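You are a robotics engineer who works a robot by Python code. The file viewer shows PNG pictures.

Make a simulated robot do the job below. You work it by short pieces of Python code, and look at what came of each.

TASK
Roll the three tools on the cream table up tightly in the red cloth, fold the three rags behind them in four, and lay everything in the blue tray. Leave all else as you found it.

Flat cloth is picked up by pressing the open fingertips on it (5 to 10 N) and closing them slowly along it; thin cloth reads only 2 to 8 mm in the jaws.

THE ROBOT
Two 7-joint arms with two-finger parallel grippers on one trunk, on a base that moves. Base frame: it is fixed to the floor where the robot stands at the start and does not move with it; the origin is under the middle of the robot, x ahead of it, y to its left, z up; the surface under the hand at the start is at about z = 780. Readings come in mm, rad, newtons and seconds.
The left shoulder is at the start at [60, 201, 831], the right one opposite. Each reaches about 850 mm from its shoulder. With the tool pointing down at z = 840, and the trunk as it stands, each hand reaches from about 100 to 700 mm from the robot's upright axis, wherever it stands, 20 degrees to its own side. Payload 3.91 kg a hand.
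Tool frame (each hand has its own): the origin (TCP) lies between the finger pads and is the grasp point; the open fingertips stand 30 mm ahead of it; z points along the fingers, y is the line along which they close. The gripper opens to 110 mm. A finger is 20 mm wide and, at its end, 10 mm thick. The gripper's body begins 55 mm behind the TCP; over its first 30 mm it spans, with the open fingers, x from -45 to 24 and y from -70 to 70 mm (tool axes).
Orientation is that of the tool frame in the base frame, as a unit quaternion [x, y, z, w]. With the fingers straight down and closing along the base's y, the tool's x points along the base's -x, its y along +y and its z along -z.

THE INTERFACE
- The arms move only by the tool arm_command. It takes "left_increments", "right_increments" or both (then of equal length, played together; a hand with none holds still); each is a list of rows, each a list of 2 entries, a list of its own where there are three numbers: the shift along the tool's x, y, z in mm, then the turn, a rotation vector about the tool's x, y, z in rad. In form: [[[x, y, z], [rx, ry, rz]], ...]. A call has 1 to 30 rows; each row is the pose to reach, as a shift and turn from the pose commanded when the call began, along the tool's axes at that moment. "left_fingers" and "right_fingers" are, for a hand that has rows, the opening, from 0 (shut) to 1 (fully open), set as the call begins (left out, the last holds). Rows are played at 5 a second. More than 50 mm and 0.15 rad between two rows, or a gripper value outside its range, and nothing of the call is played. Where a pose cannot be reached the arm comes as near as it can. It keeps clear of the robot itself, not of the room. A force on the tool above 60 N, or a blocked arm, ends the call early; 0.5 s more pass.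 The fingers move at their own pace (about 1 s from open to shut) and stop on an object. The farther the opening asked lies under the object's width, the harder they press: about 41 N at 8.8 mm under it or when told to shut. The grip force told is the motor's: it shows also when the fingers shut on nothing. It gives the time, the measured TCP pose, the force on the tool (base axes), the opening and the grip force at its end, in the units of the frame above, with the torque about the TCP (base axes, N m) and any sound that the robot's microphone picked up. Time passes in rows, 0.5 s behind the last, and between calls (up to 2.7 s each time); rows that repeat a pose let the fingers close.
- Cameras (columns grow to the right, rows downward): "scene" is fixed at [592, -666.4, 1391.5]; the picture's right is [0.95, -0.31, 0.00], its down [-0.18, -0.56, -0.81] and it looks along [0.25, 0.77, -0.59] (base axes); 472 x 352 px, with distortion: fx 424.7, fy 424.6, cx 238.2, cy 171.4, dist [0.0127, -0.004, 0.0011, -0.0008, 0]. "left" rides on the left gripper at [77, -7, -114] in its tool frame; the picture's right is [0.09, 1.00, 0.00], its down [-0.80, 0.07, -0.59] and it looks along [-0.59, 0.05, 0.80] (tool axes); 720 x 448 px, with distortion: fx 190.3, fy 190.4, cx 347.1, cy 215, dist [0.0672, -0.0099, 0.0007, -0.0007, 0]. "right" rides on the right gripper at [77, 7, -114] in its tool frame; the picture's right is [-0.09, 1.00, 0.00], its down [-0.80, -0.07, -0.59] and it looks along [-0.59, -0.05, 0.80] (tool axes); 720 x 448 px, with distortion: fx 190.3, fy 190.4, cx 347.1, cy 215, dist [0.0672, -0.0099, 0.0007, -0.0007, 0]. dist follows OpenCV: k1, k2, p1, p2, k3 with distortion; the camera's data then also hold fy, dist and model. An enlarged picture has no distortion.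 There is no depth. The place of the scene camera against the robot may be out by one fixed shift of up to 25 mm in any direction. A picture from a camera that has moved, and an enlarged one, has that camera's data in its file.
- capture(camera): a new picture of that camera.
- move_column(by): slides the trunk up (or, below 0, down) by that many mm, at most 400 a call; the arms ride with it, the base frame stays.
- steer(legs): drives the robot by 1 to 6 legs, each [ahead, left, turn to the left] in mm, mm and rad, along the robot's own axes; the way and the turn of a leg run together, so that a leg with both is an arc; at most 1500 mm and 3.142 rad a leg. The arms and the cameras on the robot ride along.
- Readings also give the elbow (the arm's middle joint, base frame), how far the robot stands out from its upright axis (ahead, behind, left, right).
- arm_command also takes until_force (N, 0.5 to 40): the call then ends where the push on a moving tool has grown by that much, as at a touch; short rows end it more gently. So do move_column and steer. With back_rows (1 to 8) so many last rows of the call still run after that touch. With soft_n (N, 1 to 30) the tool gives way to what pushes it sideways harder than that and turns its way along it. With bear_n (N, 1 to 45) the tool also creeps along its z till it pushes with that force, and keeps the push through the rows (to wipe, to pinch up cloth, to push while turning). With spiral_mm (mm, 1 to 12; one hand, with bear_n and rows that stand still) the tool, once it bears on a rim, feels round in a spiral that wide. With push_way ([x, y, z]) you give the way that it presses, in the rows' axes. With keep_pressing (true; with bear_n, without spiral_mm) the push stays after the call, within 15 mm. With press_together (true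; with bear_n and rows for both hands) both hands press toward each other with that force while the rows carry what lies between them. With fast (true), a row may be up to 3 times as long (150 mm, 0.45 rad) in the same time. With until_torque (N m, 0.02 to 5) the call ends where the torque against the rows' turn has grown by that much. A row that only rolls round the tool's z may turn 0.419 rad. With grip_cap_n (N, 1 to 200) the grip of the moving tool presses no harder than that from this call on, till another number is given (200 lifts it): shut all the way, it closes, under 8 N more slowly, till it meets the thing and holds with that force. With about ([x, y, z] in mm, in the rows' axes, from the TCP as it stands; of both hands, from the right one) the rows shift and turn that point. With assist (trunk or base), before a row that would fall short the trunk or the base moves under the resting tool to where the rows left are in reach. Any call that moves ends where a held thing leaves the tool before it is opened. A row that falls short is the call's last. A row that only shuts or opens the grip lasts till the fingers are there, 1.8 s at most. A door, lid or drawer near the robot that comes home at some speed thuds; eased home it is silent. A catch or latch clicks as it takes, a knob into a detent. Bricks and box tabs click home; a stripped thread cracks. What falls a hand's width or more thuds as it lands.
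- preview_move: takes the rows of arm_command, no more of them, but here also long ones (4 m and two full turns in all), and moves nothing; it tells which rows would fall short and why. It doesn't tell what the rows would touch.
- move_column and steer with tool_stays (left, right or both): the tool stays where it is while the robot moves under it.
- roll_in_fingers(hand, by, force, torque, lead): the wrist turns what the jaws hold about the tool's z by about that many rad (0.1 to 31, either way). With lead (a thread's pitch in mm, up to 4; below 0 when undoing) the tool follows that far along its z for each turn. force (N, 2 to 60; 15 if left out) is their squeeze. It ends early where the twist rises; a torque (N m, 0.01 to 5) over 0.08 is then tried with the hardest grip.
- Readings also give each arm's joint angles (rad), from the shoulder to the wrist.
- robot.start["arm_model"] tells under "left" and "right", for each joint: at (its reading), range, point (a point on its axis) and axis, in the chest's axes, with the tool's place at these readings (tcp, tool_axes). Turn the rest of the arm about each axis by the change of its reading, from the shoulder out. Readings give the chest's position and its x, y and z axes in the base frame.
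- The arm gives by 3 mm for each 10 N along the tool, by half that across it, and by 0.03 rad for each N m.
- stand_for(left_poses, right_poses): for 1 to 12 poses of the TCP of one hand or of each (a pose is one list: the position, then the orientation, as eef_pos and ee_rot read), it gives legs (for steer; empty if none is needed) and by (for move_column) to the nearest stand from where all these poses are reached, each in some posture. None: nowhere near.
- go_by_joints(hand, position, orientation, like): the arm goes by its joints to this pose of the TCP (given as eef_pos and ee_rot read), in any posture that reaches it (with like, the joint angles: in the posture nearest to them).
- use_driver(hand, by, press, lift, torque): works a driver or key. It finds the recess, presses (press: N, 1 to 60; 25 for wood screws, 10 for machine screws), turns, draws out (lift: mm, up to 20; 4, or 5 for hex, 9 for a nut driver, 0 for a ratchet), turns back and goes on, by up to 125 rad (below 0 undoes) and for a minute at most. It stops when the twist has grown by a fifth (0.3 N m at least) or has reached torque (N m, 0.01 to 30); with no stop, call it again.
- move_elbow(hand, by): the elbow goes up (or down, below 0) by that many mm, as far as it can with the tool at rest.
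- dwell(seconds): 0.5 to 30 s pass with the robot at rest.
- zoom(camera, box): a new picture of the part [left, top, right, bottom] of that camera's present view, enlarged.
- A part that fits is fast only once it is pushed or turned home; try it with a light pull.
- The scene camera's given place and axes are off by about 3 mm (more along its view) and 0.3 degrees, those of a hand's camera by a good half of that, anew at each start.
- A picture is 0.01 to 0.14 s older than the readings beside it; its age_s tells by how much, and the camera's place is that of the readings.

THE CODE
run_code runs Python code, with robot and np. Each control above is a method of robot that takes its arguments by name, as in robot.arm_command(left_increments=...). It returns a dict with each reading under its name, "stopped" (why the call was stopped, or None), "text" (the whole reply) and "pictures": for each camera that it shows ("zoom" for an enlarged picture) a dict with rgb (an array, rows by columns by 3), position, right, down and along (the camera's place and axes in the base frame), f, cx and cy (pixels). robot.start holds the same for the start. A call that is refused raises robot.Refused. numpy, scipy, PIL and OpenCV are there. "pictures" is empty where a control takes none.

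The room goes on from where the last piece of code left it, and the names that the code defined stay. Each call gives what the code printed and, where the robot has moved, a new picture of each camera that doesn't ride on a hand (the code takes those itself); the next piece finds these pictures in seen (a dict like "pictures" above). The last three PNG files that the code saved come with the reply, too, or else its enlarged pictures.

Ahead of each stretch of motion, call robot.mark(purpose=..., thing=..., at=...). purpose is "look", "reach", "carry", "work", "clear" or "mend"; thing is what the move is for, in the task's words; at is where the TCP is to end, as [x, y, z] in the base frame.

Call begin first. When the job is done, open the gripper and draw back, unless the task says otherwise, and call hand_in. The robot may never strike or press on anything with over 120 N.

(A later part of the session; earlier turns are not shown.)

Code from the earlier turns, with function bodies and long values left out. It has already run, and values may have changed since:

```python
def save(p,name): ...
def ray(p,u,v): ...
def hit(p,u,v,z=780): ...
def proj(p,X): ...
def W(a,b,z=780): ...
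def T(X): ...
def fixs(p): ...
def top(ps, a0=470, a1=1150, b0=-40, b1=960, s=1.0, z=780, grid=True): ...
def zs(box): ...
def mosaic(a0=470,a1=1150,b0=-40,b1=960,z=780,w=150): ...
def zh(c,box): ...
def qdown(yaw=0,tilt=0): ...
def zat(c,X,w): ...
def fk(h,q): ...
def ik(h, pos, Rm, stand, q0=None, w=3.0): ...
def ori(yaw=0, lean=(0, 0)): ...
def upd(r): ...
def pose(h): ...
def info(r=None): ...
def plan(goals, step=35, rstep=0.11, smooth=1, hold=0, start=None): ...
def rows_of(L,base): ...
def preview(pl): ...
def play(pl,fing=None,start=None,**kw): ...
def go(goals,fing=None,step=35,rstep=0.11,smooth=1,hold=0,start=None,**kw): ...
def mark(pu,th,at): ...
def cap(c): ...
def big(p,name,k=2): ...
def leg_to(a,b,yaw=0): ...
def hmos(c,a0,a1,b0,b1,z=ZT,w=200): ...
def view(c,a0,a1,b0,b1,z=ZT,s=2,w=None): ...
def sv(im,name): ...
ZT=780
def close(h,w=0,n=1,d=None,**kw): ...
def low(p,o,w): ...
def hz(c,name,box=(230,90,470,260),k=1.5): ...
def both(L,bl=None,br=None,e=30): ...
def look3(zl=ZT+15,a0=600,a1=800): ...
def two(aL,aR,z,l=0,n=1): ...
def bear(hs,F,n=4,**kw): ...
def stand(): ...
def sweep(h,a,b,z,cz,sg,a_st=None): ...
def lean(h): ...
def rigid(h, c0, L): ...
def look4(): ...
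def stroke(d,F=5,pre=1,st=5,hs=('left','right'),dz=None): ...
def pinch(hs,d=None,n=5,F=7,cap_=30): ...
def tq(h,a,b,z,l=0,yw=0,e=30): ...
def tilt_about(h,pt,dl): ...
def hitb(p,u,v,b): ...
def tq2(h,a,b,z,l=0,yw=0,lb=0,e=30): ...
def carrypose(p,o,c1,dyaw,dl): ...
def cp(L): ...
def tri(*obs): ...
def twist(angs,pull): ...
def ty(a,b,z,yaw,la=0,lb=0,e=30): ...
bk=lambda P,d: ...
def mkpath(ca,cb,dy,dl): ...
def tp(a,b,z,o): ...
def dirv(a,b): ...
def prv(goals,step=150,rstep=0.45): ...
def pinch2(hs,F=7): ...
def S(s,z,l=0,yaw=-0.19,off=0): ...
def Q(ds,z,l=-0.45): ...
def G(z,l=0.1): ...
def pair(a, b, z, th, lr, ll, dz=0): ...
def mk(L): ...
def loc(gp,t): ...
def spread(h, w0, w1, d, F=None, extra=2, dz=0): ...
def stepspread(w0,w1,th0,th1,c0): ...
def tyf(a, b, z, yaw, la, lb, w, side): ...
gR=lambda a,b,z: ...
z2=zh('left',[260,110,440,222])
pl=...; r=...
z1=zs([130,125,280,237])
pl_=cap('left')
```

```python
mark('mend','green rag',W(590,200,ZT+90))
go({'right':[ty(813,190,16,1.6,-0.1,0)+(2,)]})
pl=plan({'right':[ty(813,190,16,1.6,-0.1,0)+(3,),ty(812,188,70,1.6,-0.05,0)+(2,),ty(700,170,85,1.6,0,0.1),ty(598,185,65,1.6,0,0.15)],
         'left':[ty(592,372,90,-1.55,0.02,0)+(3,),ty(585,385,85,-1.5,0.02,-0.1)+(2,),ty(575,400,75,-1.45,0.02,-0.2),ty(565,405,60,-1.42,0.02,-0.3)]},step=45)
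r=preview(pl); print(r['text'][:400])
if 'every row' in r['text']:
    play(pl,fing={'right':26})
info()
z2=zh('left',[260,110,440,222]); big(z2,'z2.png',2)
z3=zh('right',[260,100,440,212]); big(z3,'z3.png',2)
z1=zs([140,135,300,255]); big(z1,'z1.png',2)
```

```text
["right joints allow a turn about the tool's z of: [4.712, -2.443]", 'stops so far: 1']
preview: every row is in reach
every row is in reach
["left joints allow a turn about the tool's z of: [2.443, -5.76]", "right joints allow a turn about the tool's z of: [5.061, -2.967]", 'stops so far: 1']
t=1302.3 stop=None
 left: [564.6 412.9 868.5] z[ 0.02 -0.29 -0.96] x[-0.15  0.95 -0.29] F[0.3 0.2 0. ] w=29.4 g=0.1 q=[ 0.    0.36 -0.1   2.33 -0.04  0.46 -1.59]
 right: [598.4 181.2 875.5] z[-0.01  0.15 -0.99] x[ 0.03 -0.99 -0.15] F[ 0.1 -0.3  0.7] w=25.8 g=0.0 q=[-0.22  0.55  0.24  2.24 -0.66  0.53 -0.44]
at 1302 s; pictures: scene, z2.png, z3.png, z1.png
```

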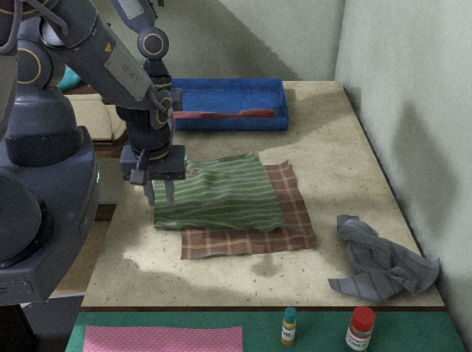

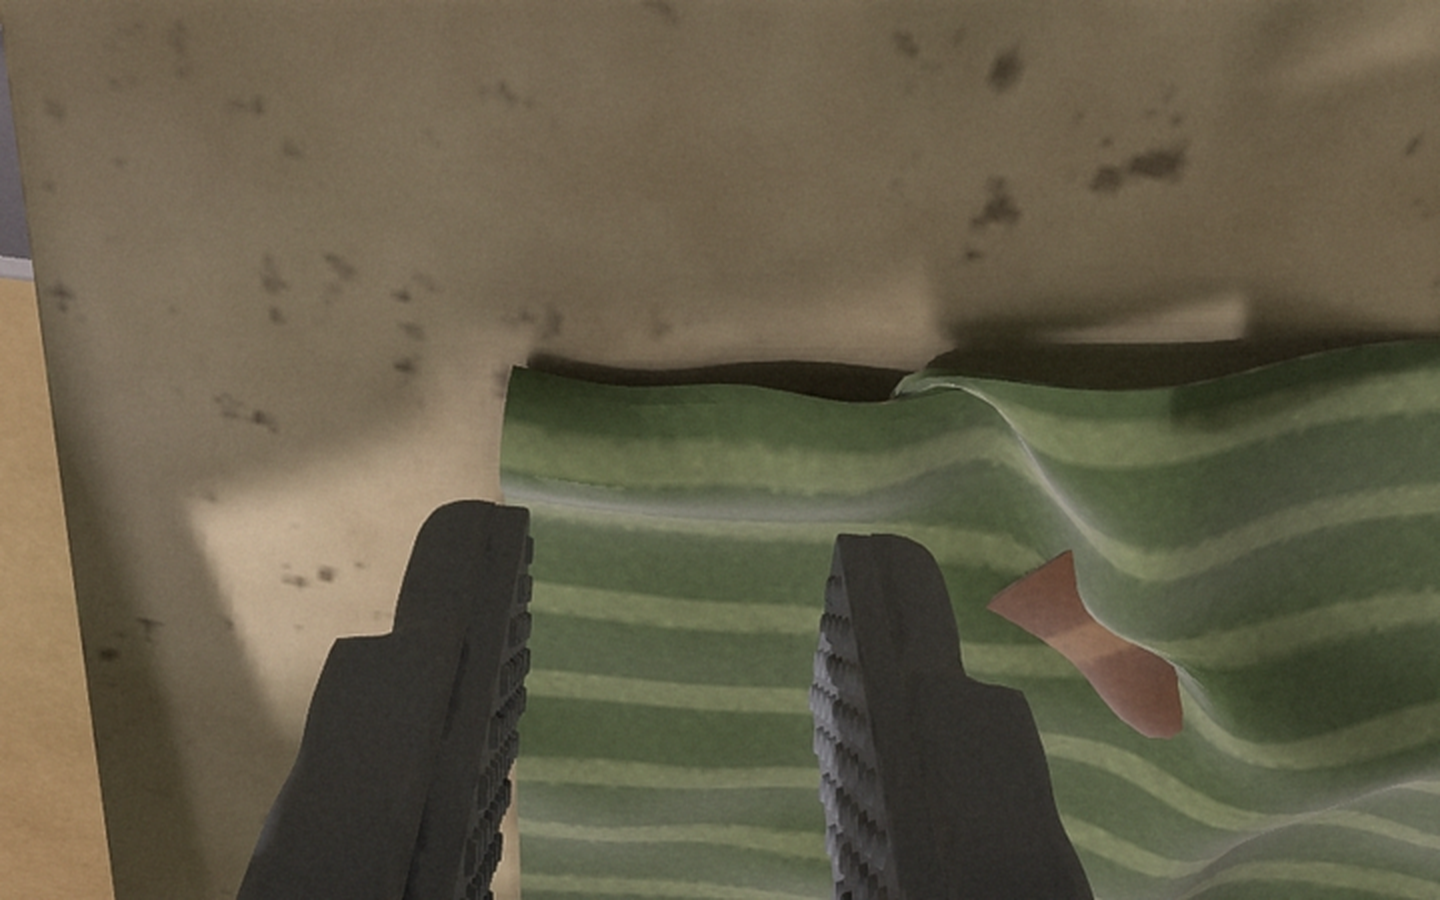

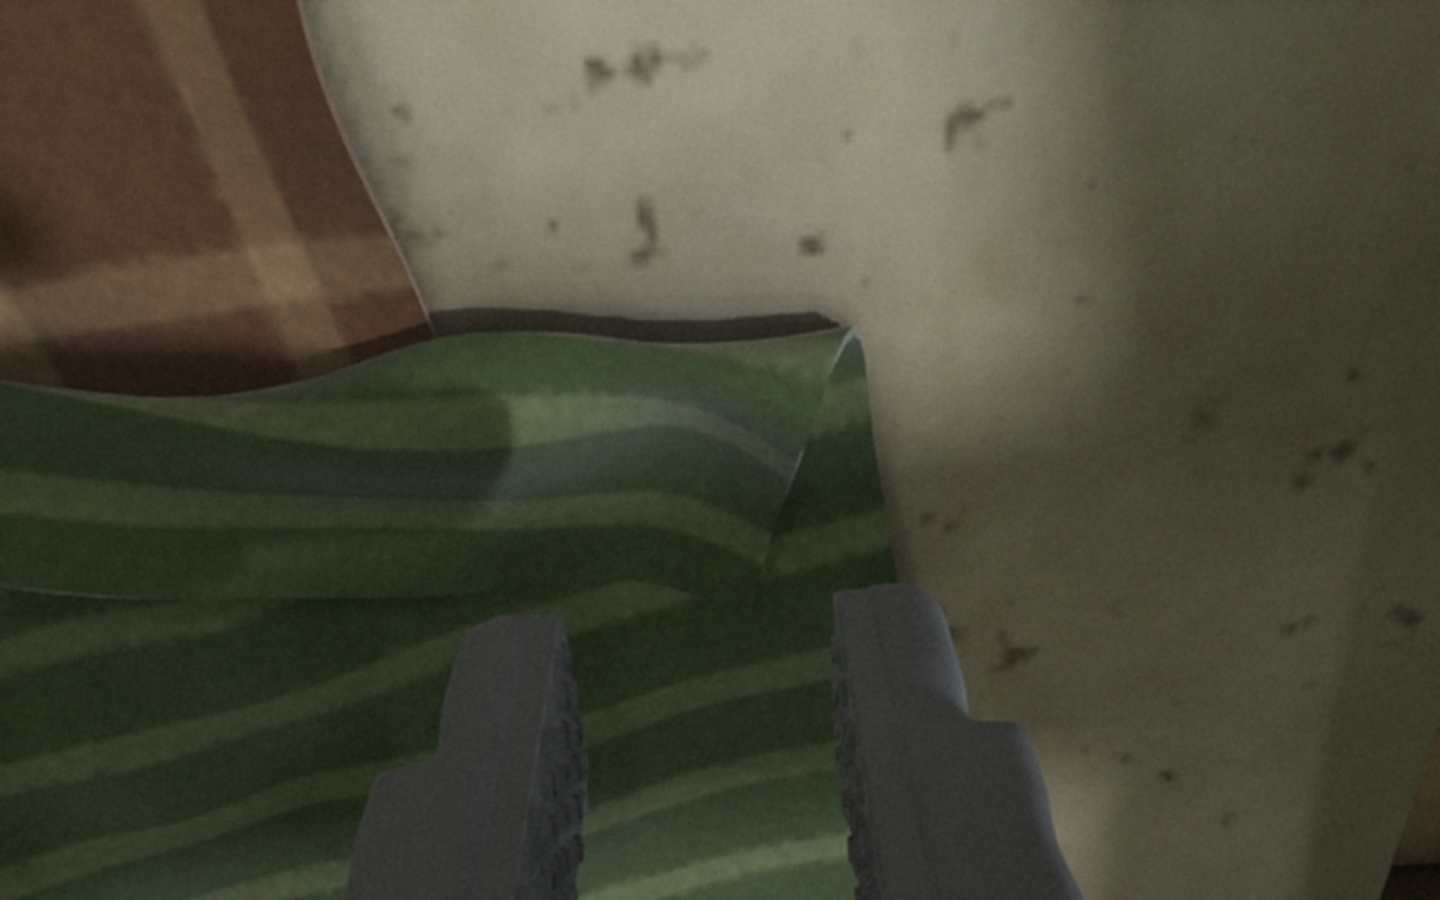

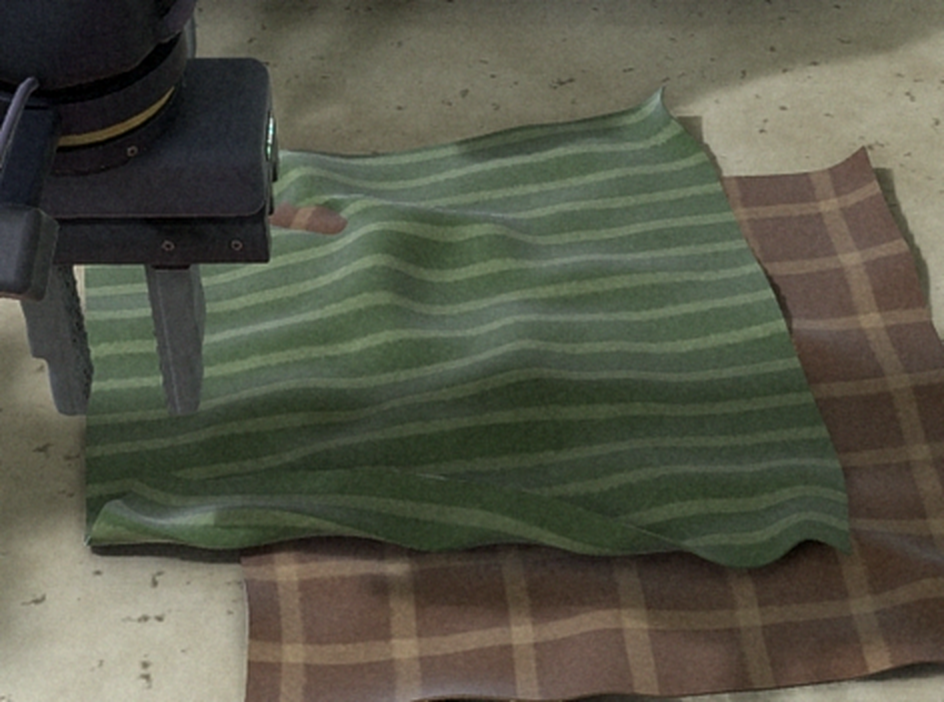

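```python
print('fold end',tri((z3,855/2,328/2),(z1,88/2,540/2)))
print('corner',tri((z3,765/2,590/2),(z1,135/2,487/2)))
print('mid',tri((z3,803/2,450/2),(z1,103/2,503/2)))
```

```text
fold end (array([578.6, 172.6,  10.9]), array([1., 1.]))
corner (array([588.4, 219.6,  -6.1]), array([1.2, 1.2]))
mid (array([584.3, 184.2,  18.1]), array([0.5, 0.5]))
at 1302 s; pictures: none, as the robot has not moved
```

```python
mark('mend','green rag',W(594,194,ZT+36))
pl=plan({'left':[ty(578,335,30,-1.42,0.02,-0.25),ty(577,328,6,-1.42,0.02,-0.25)+(3,)],
         'right':[ty(595,194,32,1.27,0,0),ty(595,195,6.5,1.27,0,0)+(3,)]},step=25)
r=preview(pl); print(r['text'][:400])
if 'every row' in r['text']:
    play(pl,fing={'left':0,'right':42})
    bear(['left'],6,4,keep_pressing=True)
    close('right',0,n=5,grip_cap_n=20)
info()
z3=zh('right',[260,110,440,222]); big(z3,'z3.png',2)
```

```text
preview: every row is in reach
every row is in reach
["left joints allow a turn about the tool's z of: [2.793, -5.585]", "right joints allow a turn about the tool's z of: [4.712, -3.491]", 'stops so far: 1']
t=1308.4 stop=None
 left: [576.7 334.5 812.8] z[ 0.01 -0.25 -0.97] x[-0.15  0.96 -0.25] F[0.1 0.3 4.9] w=0.0 g=15.4 q=[-0.26  0.68 -0.12  2.3  -0.06  0.19 -1.31]
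 right: [595.2 195.  817. ] z[ 0.01 -0.   -1.  ] x[-0.3  -0.96 -0.  ] F[ 0.1 -1.6  1.7] w=1.9 g=21.3 q=[-0.5   0.79  0.    2.18 -0.77  0.46  0.1 ]
at 1308 s; pictures: scene, z3.png
```

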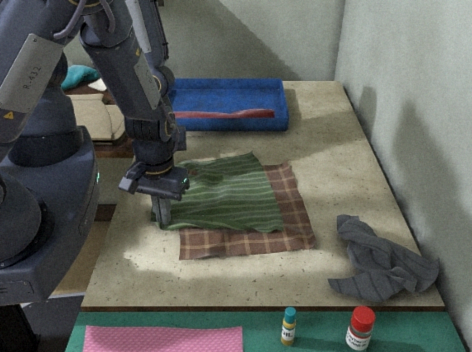

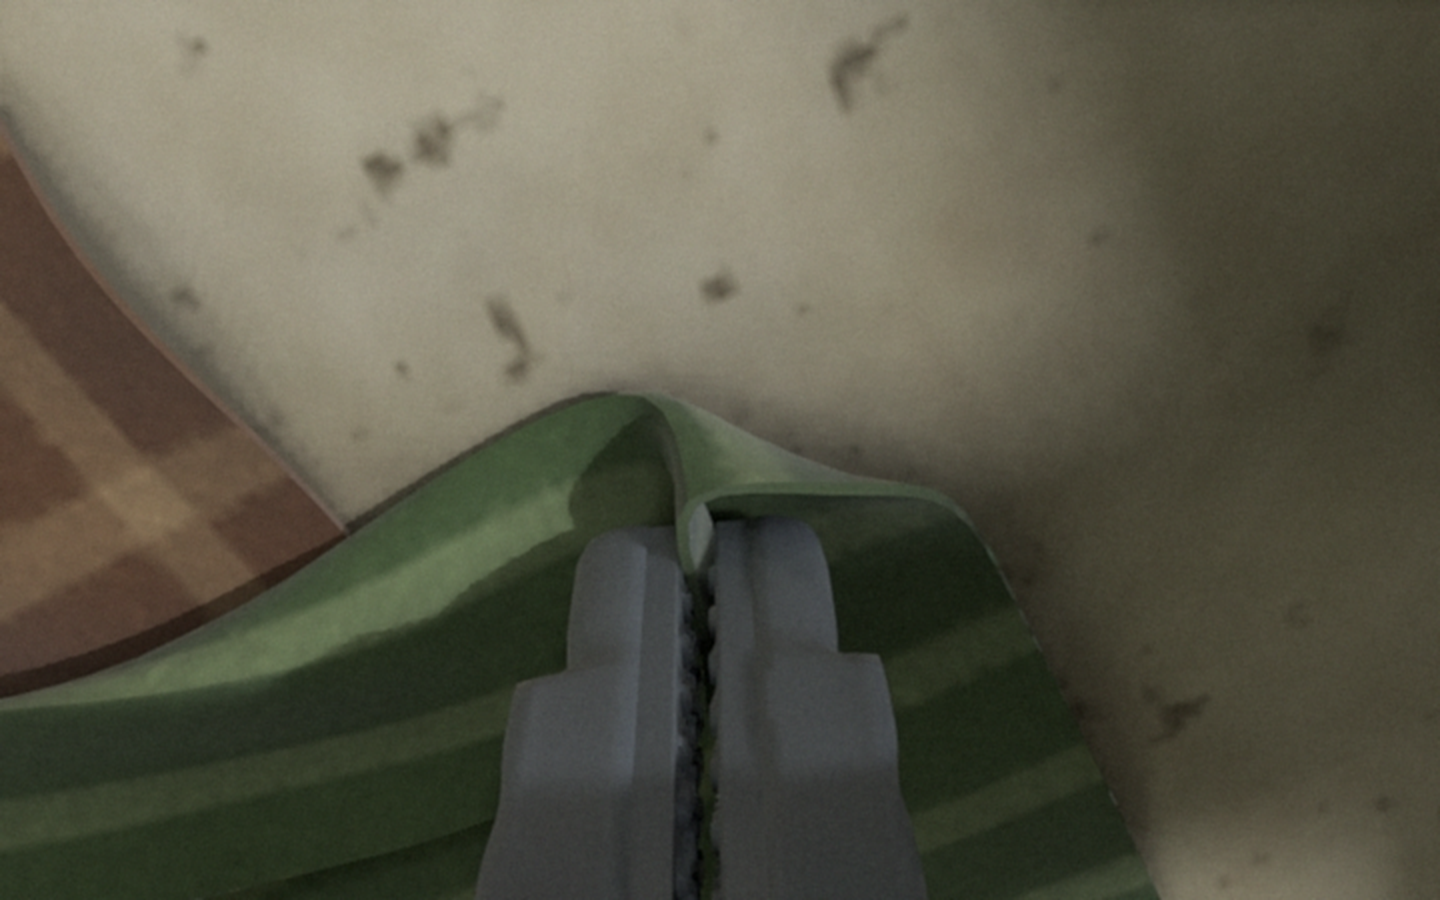

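```python
mark('work','green rag',W(586,135,ZT+44))
pl=plan({'right':[ty(592,186,26,1.05,0,0),ty(586,160,34,0.45,0,0.1),ty(584,136,15,-0.2,0,0.3)]},step=15,rstep=0.13)
r=preview(pl); print(r['text'][:400])
if 'every row' in r['text']:
    play(pl)
info()
pr=cap('right'); big(pr,'r.png',2)
z1=zs([140,135,300,255]); big(z1,'z1.png',2)
sv(view('right',500,900,80,460,z=ZT+5,s=2.2),'rt.png')
```

```text
preview: every row is in reach
every row is in reach
["right joints allow a turn about the tool's z of: [3.84, -4.712]", 'stops so far: 1']
t=1311.8 stop=None
 left: [577.1 332.  812.8] z[ 0.02 -0.26 -0.97] x[-0.15  0.96 -0.26] F[-0.3 -3.9  8.4] w=0.0 g=15.2 q=[-0.27  0.69 -0.12  2.3  -0.06  0.19 -1.31]
 right: [584.4 127.9 822.4] z[-0.    0.3  -0.95] x[-0.98  0.2   0.06] F[-2.3  0.2 -2.8] w=1.9 g=21.3 q=[-0.13  0.6  -0.04  2.41 -0.22  0.1   0.63]
at 1312 s; pictures: scene, r.png, z1.png, rt.png
```

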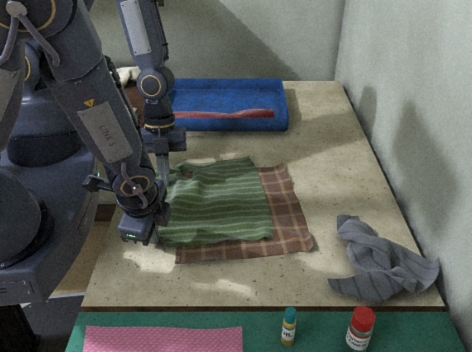

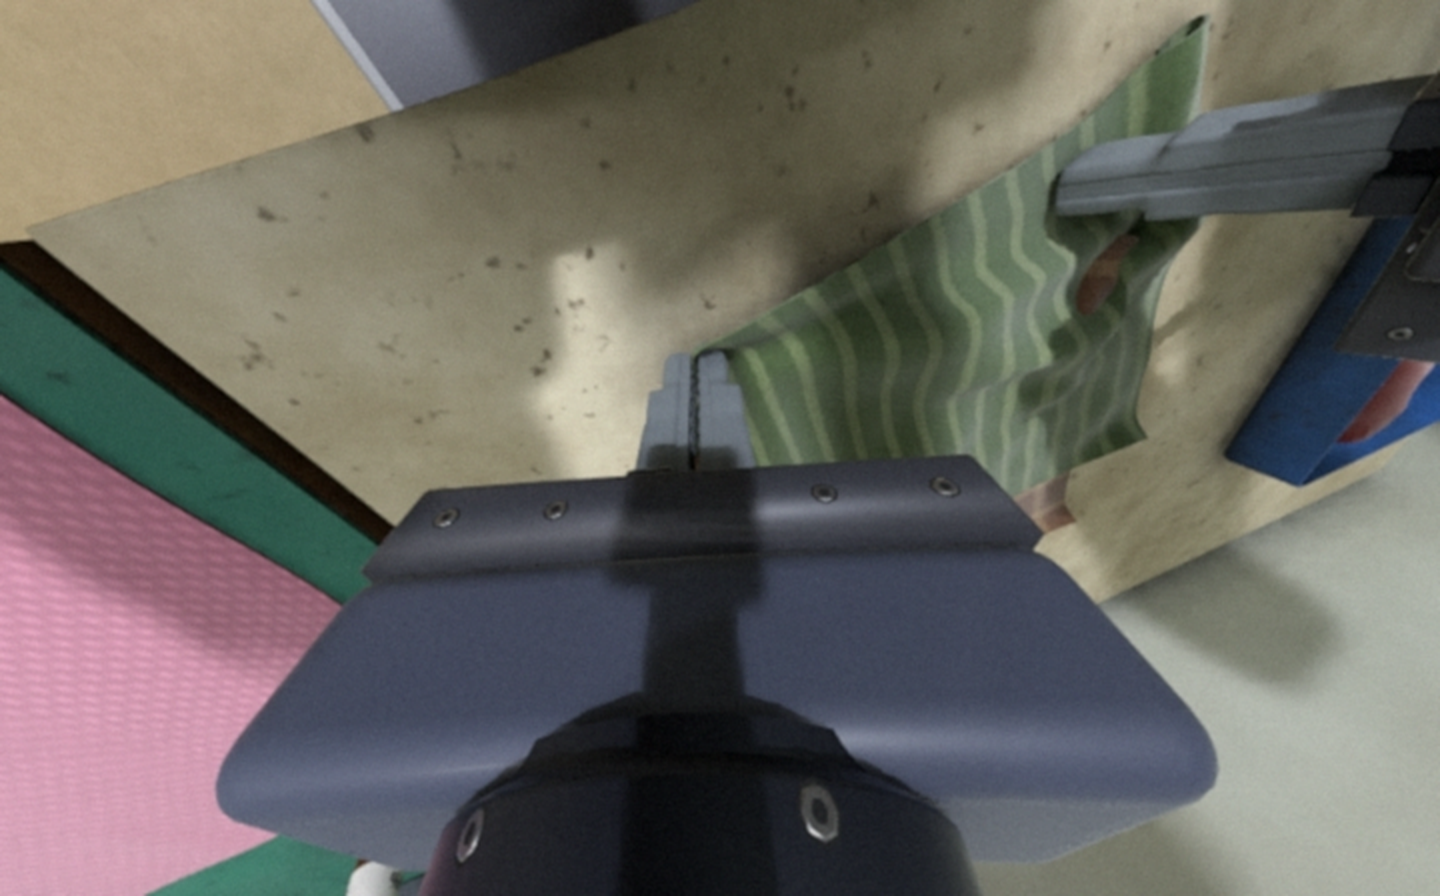

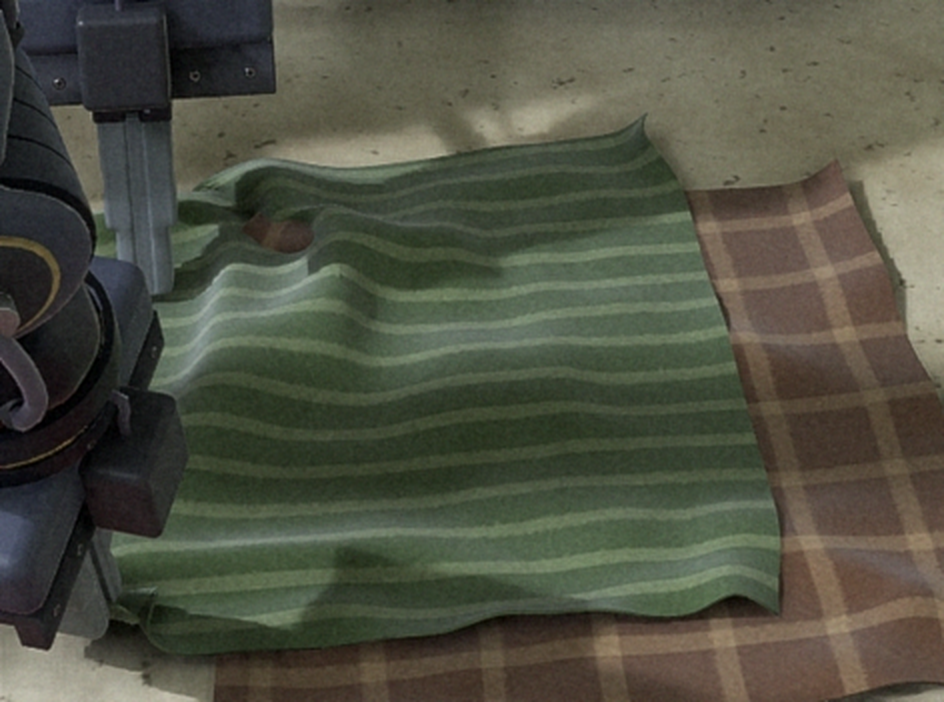

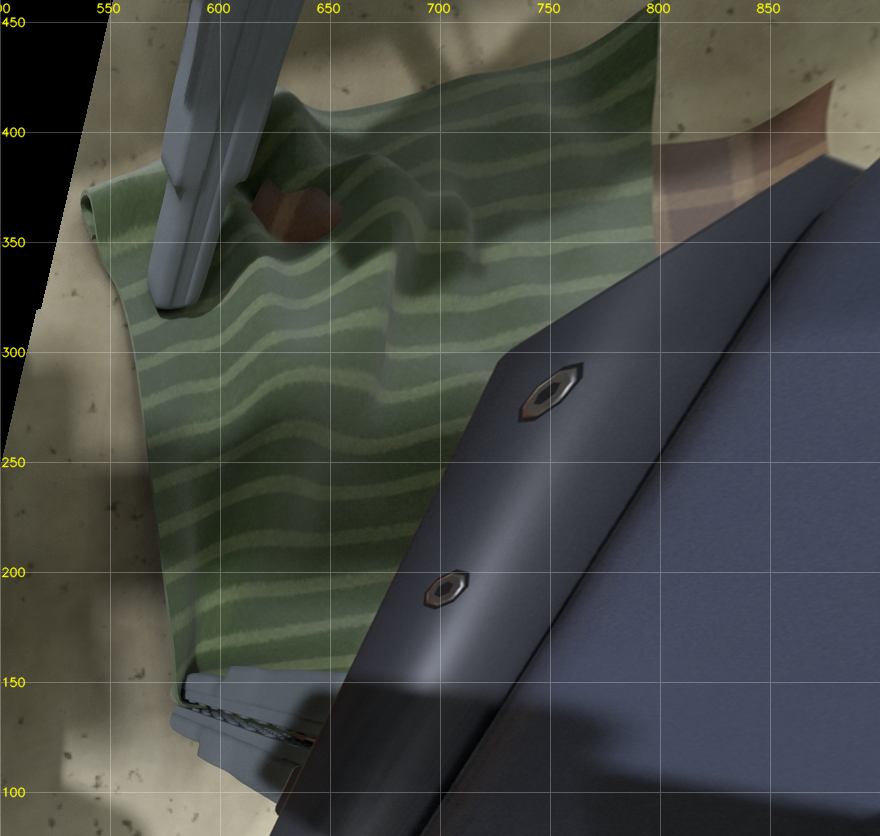

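```python
mark('mend','green rag',W(559,366,ZT+34))
pl=plan({'left':[ty(577,332,30,-1.35,0.02,-0.22)+(2,),ty(566,360,55,-0.5,0.02,-0.1),ty(560,368,35,0.3,0.02,0)],
         'right':[ty(584,138,14,-0.2,0,0.3)+(2,),ty(584,140,14,-0.2,0,0.3),ty(584,140,14,-0.2,0,0.3)]},step=25,rstep=0.14)
r=preview(pl); print(r['text'][:400])
if 'every row' in r['text']:
    play(pl,fing={'left':42})
info()
z2=zh('left',[260,80,440,192]); big(z2,'z2.png',2)
sv(view('left',500,680,280,440,z=ZT+5,s=5),'lt.png')
```

```text
preview: every row is in reach
every row is in reach
["left joints allow a turn about the tool's z of: [4.538, -3.665]", "right joints allow a turn about the tool's z of: [3.84, -4.712]", 'stops so far: 1']
t=1316.3 stop=None
 left: [559.1 369.1 842.9] z[ 0.02  0.01 -1.  ] x[-0.96 -0.29 -0.02] F[ 0.1  0.3 -0.5] w=42.4 g=0.0 q=[-0.97  0.74 -0.8   2.36  0.49  0.35 -0.  ]
 right: [583.6 130.7 822.8] z[-0.    0.29 -0.96] x[-0.98  0.19  0.06] F[-2.4 -5.6 -2.7] w=1.9 g=21.1 q=[-0.16  0.61 -0.06  2.4  -0.22  0.11  0.64]
at 1316 s; pictures: scene, z2.png, lt.png
```

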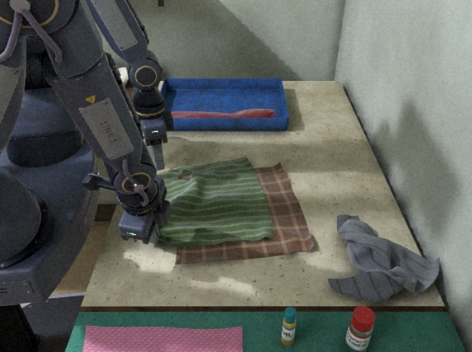

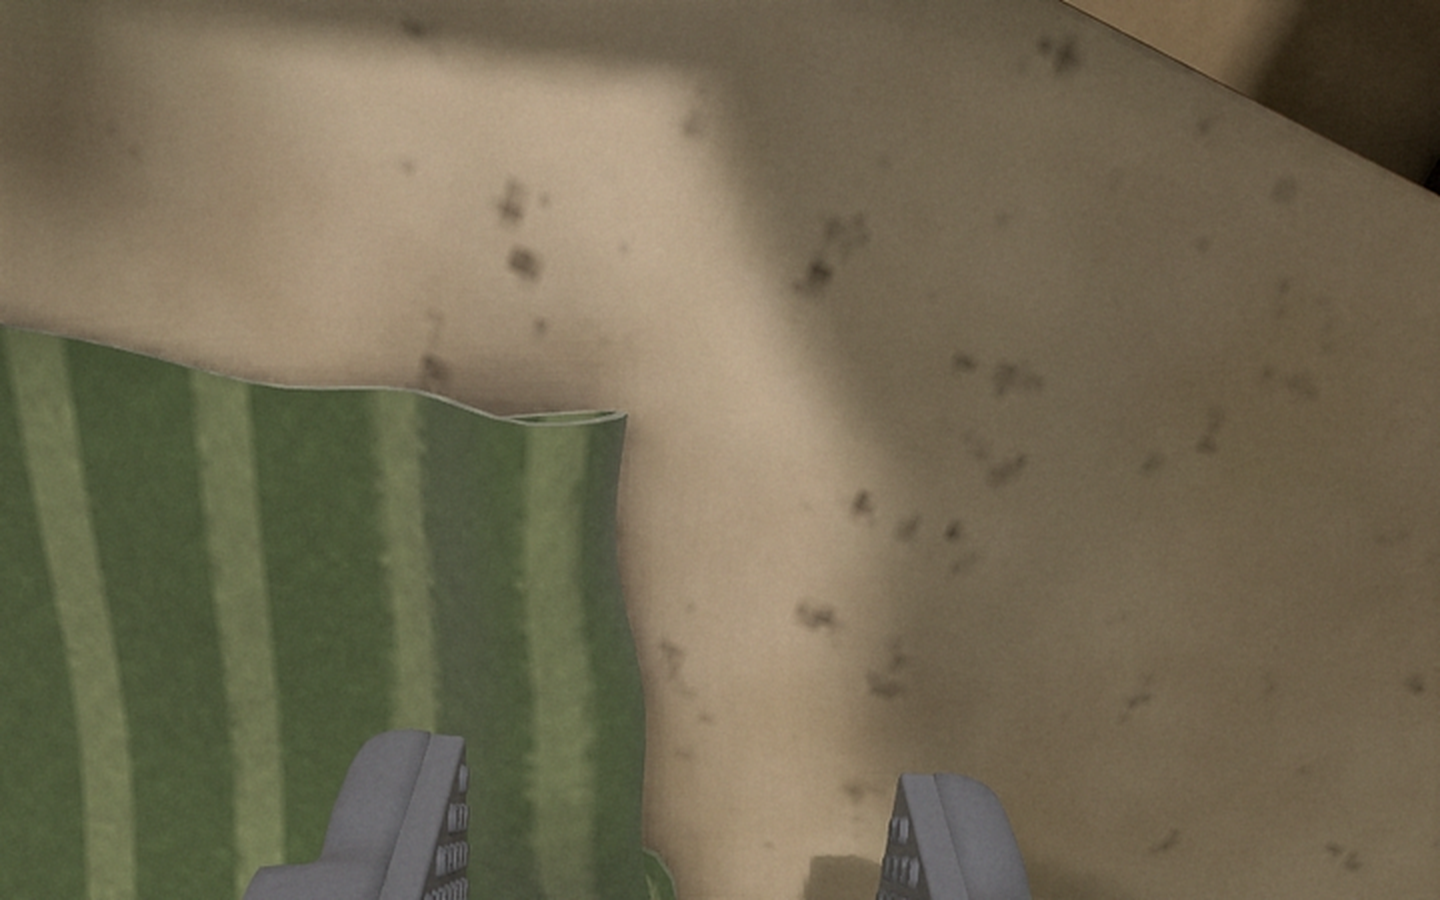

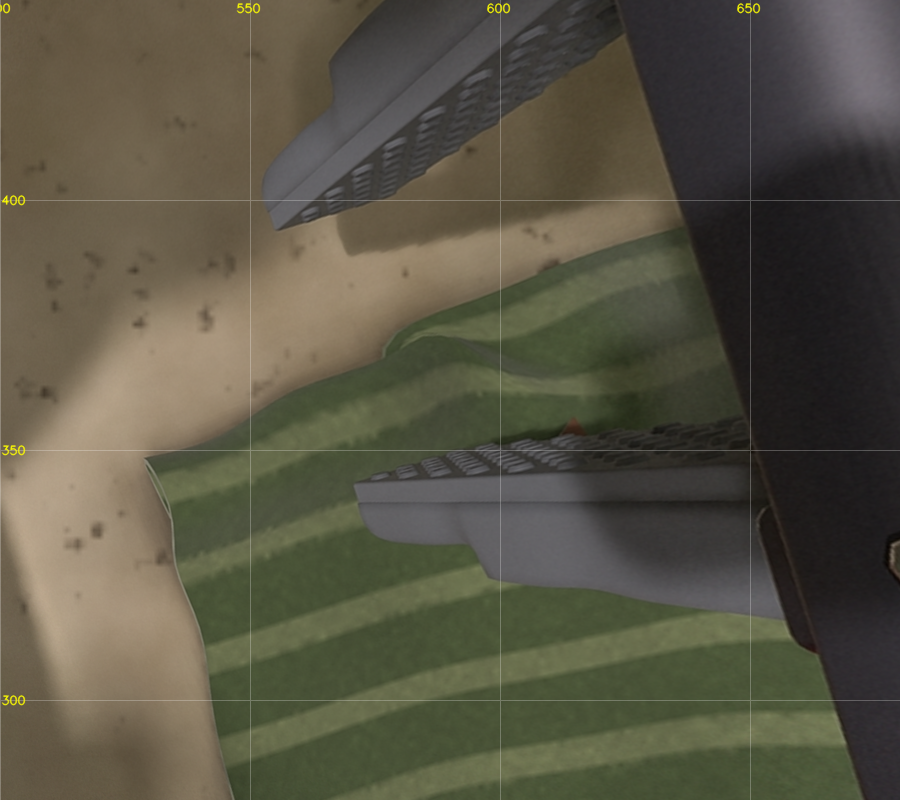

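```python
go({'left':[ty(551,344,24,0.38,0.0,0)+(2,),ty(551,343,5,0.38,0.0,0)+(2,)]})
pinch2(['left'])
info()
z2=zh('left',[280,110,420,197]); big(z2,'z2.png',2)
```

```text
["left joints allow a turn about the tool's z of: [4.712, -3.491]", 'stops so far: 1']
t=1322.8 stop=None
 left: [551.4 342.9 811.5] z[-0. -0. -1.] x[-0.93 -0.37  0.  ] F[-0.4 -1.7  3.6] w=10.9 g=24.4 q=[-0.9   0.84 -0.64  2.35  0.61  0.25  0.06]
 right: [583.6 130.5 823. ] z[-0.    0.29 -0.96] x[-0.98  0.19  0.06] F[-2.6 -4.6 -2.4] w=1.9 g=20.7 q=[-0.16  0.6  -0.06  2.4  -0.22  0.11  0.64]
at 1323 s; pictures: scene, z2.png
```

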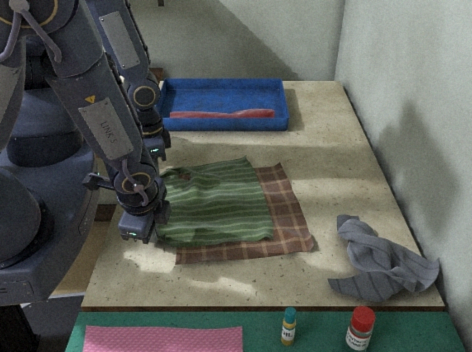

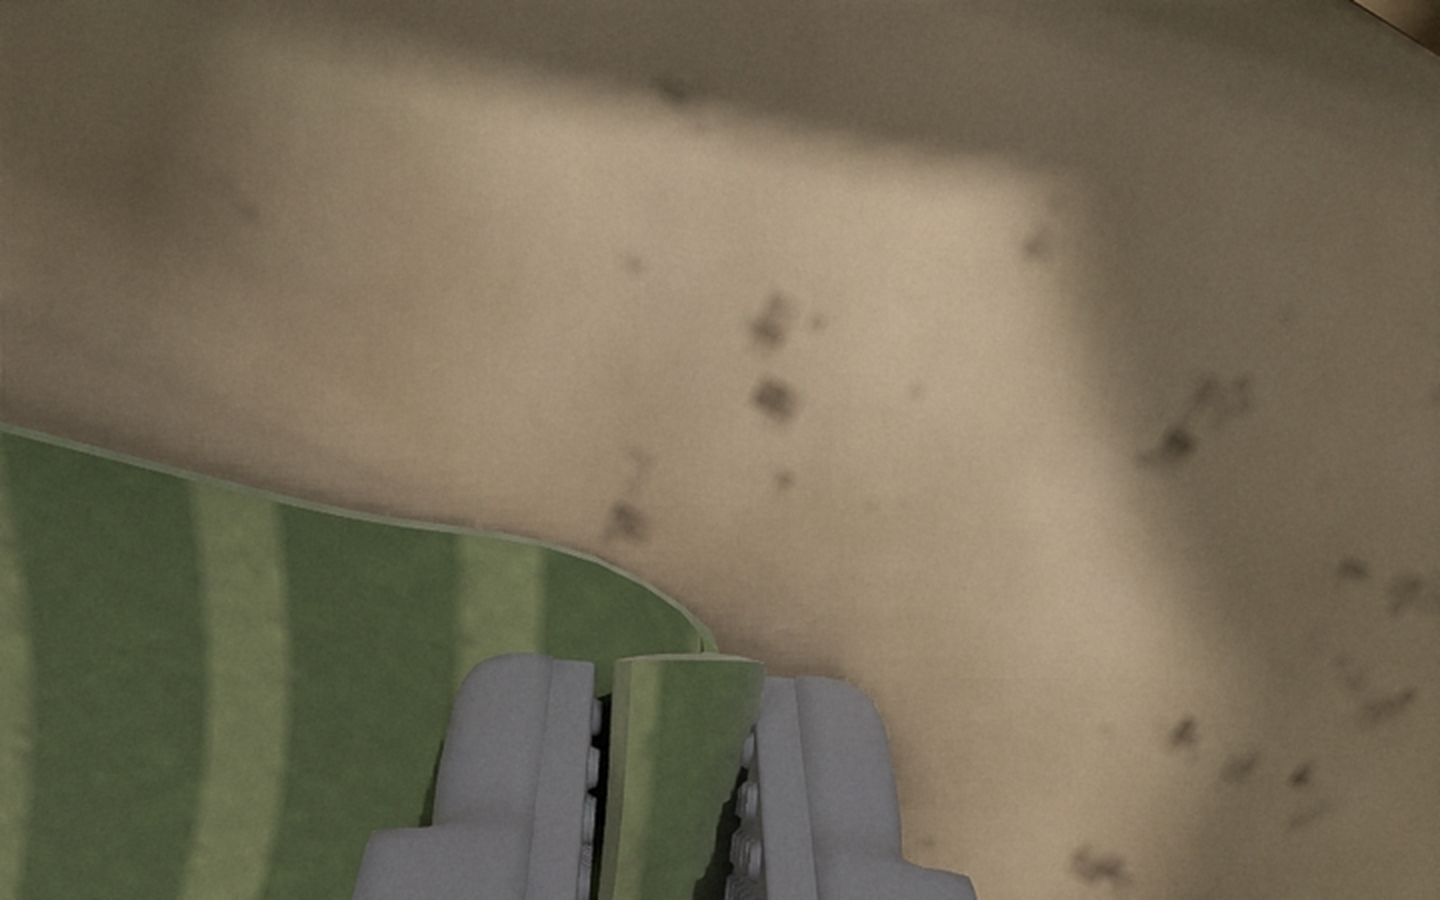

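```python
mark('work','green rag',W(545,380,ZT+45))
u=np.array([-0.37,0.93])
def LP(s,z,lb=0): return ty(551+u[0]*s,343+u[1]*s,z,0.38,0,lb)
pl=plan({'left':[LP(0,4)+(2,),LP(-7,6)+(2,),LP(-12,30)+(3,)]},smooth=0)
play(pl,fing={'left':24})
z2=zh('left',[280,90,420,177]); big(z2,'z2.png',2)
info()
```

```text
["left joints allow a turn about the tool's z of: [4.712, -3.491]", 'stops so far: 1']
t=1324.6 stop=None
 left: [554.4 332.6 838.4] z[ 0.01 -0.   -1.  ] x[-0.93 -0.37 -0.01] F[-0.   0.1 -0.5] w=23.9 g=0.1 q=[-1.06  0.8  -0.76  2.34  0.57  0.37  0.14]
 right: [583.6 130.4 823.3] z[-0.    0.29 -0.96] x[-0.98  0.19  0.06] F[-2.5 -5.4 -2.6] w=1.9 g=21.4 q=[-0.16  0.6  -0.06  2.4  -0.22  0.11  0.64]
at 1325 s; pictures: scene, z2.png
```

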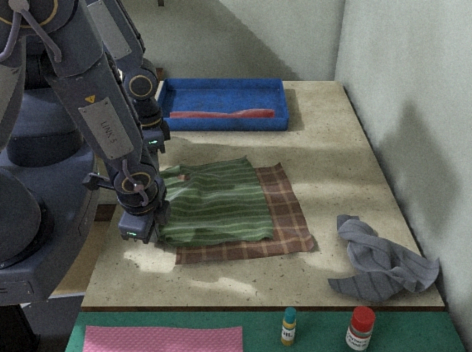

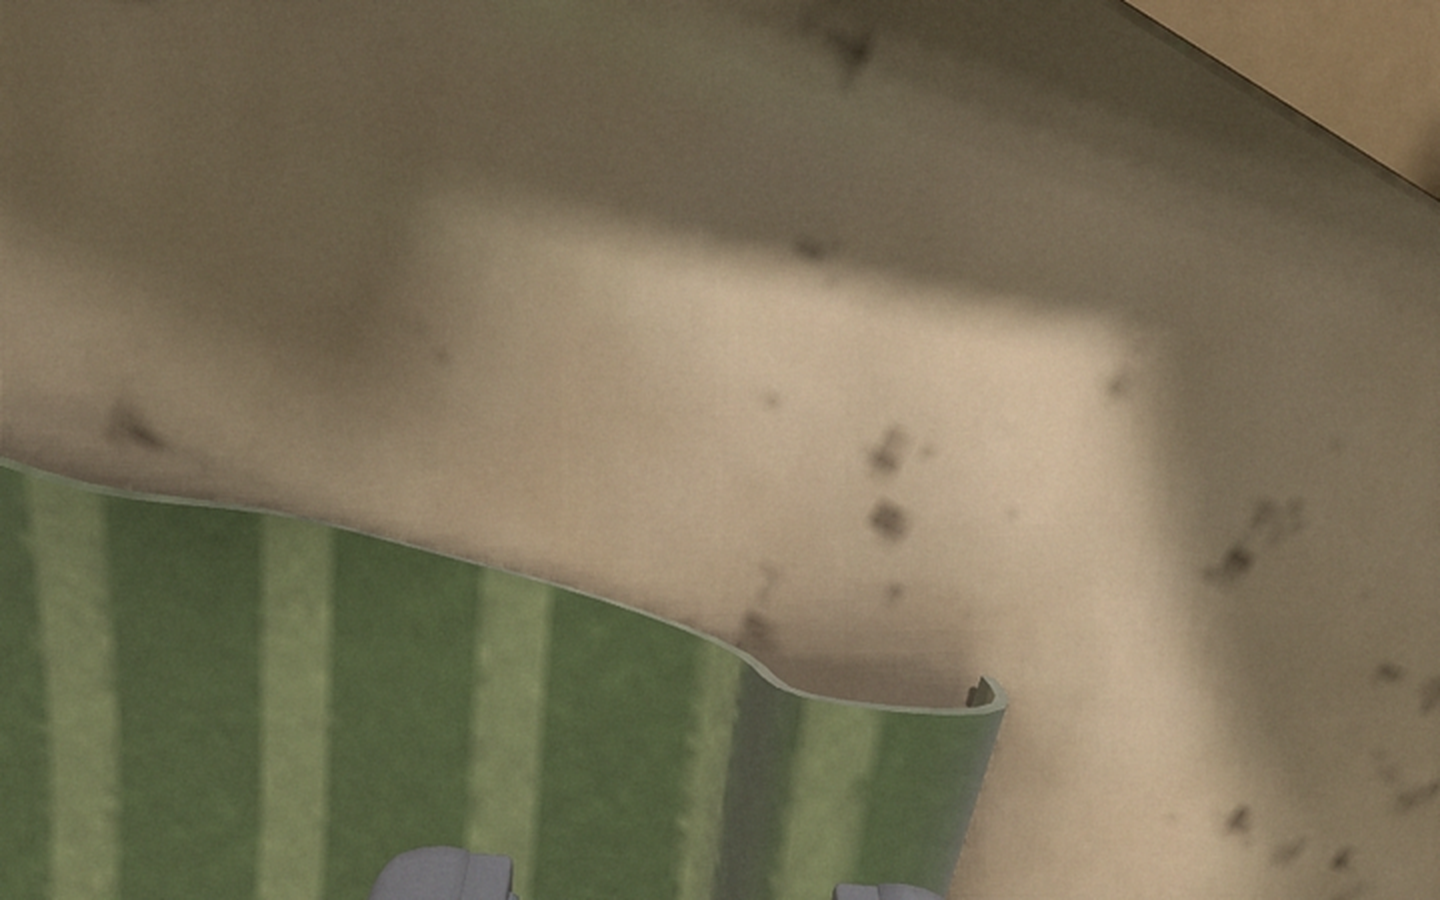

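```python
mark('reach','green rag',W(790,290,ZT+80))
pl=plan({'right':[ty(584,137,12,-0.2,0,0.3)+(2,),ty(588,112,16,-0.15,0,0.3)+(2,),ty(600,110,65,0.0,0,0.2)+(2,)],
         'left':[LP(-12,32)+(2,),LP(-12,50)+(2,),ty(590,360,75,0.1,0,0)+(2,)]},step=45)
play(pl,fing={'right':26})
pl=plan({'right':[ty(700,135,85,0.9,0.02,0.05),ty(800,172,55,1.72,0.02,0)],
         'left':[ty(680,400,85,-0.7,0.02,0),ty(765,418,60,-1.35,0.02,0)]},step=45,rstep=0.13)
r=preview(pl); print(r['text'][:400])
if 'every row' in r['text']:
    play(pl,fing={'right':40,'left':44})
info()
z2=zh('left',[260,90,440,202]); big(z2,'z2.png',2)
z3=zh('right',[260,90,440,202]); big(z3,'z3.png',2)
sv(view('scene',480,940,60,500,z=ZT+5,s=2.1),'top.png')
```

```text
["left joints allow a turn about the tool's z of: [4.363, -3.84]", "right joints allow a turn about the tool's z of: [3.84, -4.363]", 'stops so far: 1']
preview: every row is in reach
every row is in reach
["left joints allow a turn about the tool's z of: [2.269, -5.061]", "right joints allow a turn about the tool's z of: [5.061, -2.269]", 'stops so far: 1']
t=1331.3 stop=None
 left: [764.5 418.  869.2] z[ 0.02 -0.   -1.  ] x[-0.22  0.98 -0.01] F[ 0.1  0.3 -0.7] w=43.9 g=0.1 q=[-0.41  0.81 -0.42  1.61 -0.07  0.78 -1.32]
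 right: [799.4 172.5 864.1] z[ 0.01 -0.   -1.  ] x[ 0.15 -0.99  0.  ] F[-0.2 -0.4  0.5] w=39.9 g=0.0 q=[-0.05  0.88  0.29  1.53 -0.71  0.96 -0.87]
at 1331 s; pictures: scene, z2.png, z3.png, top.png
```

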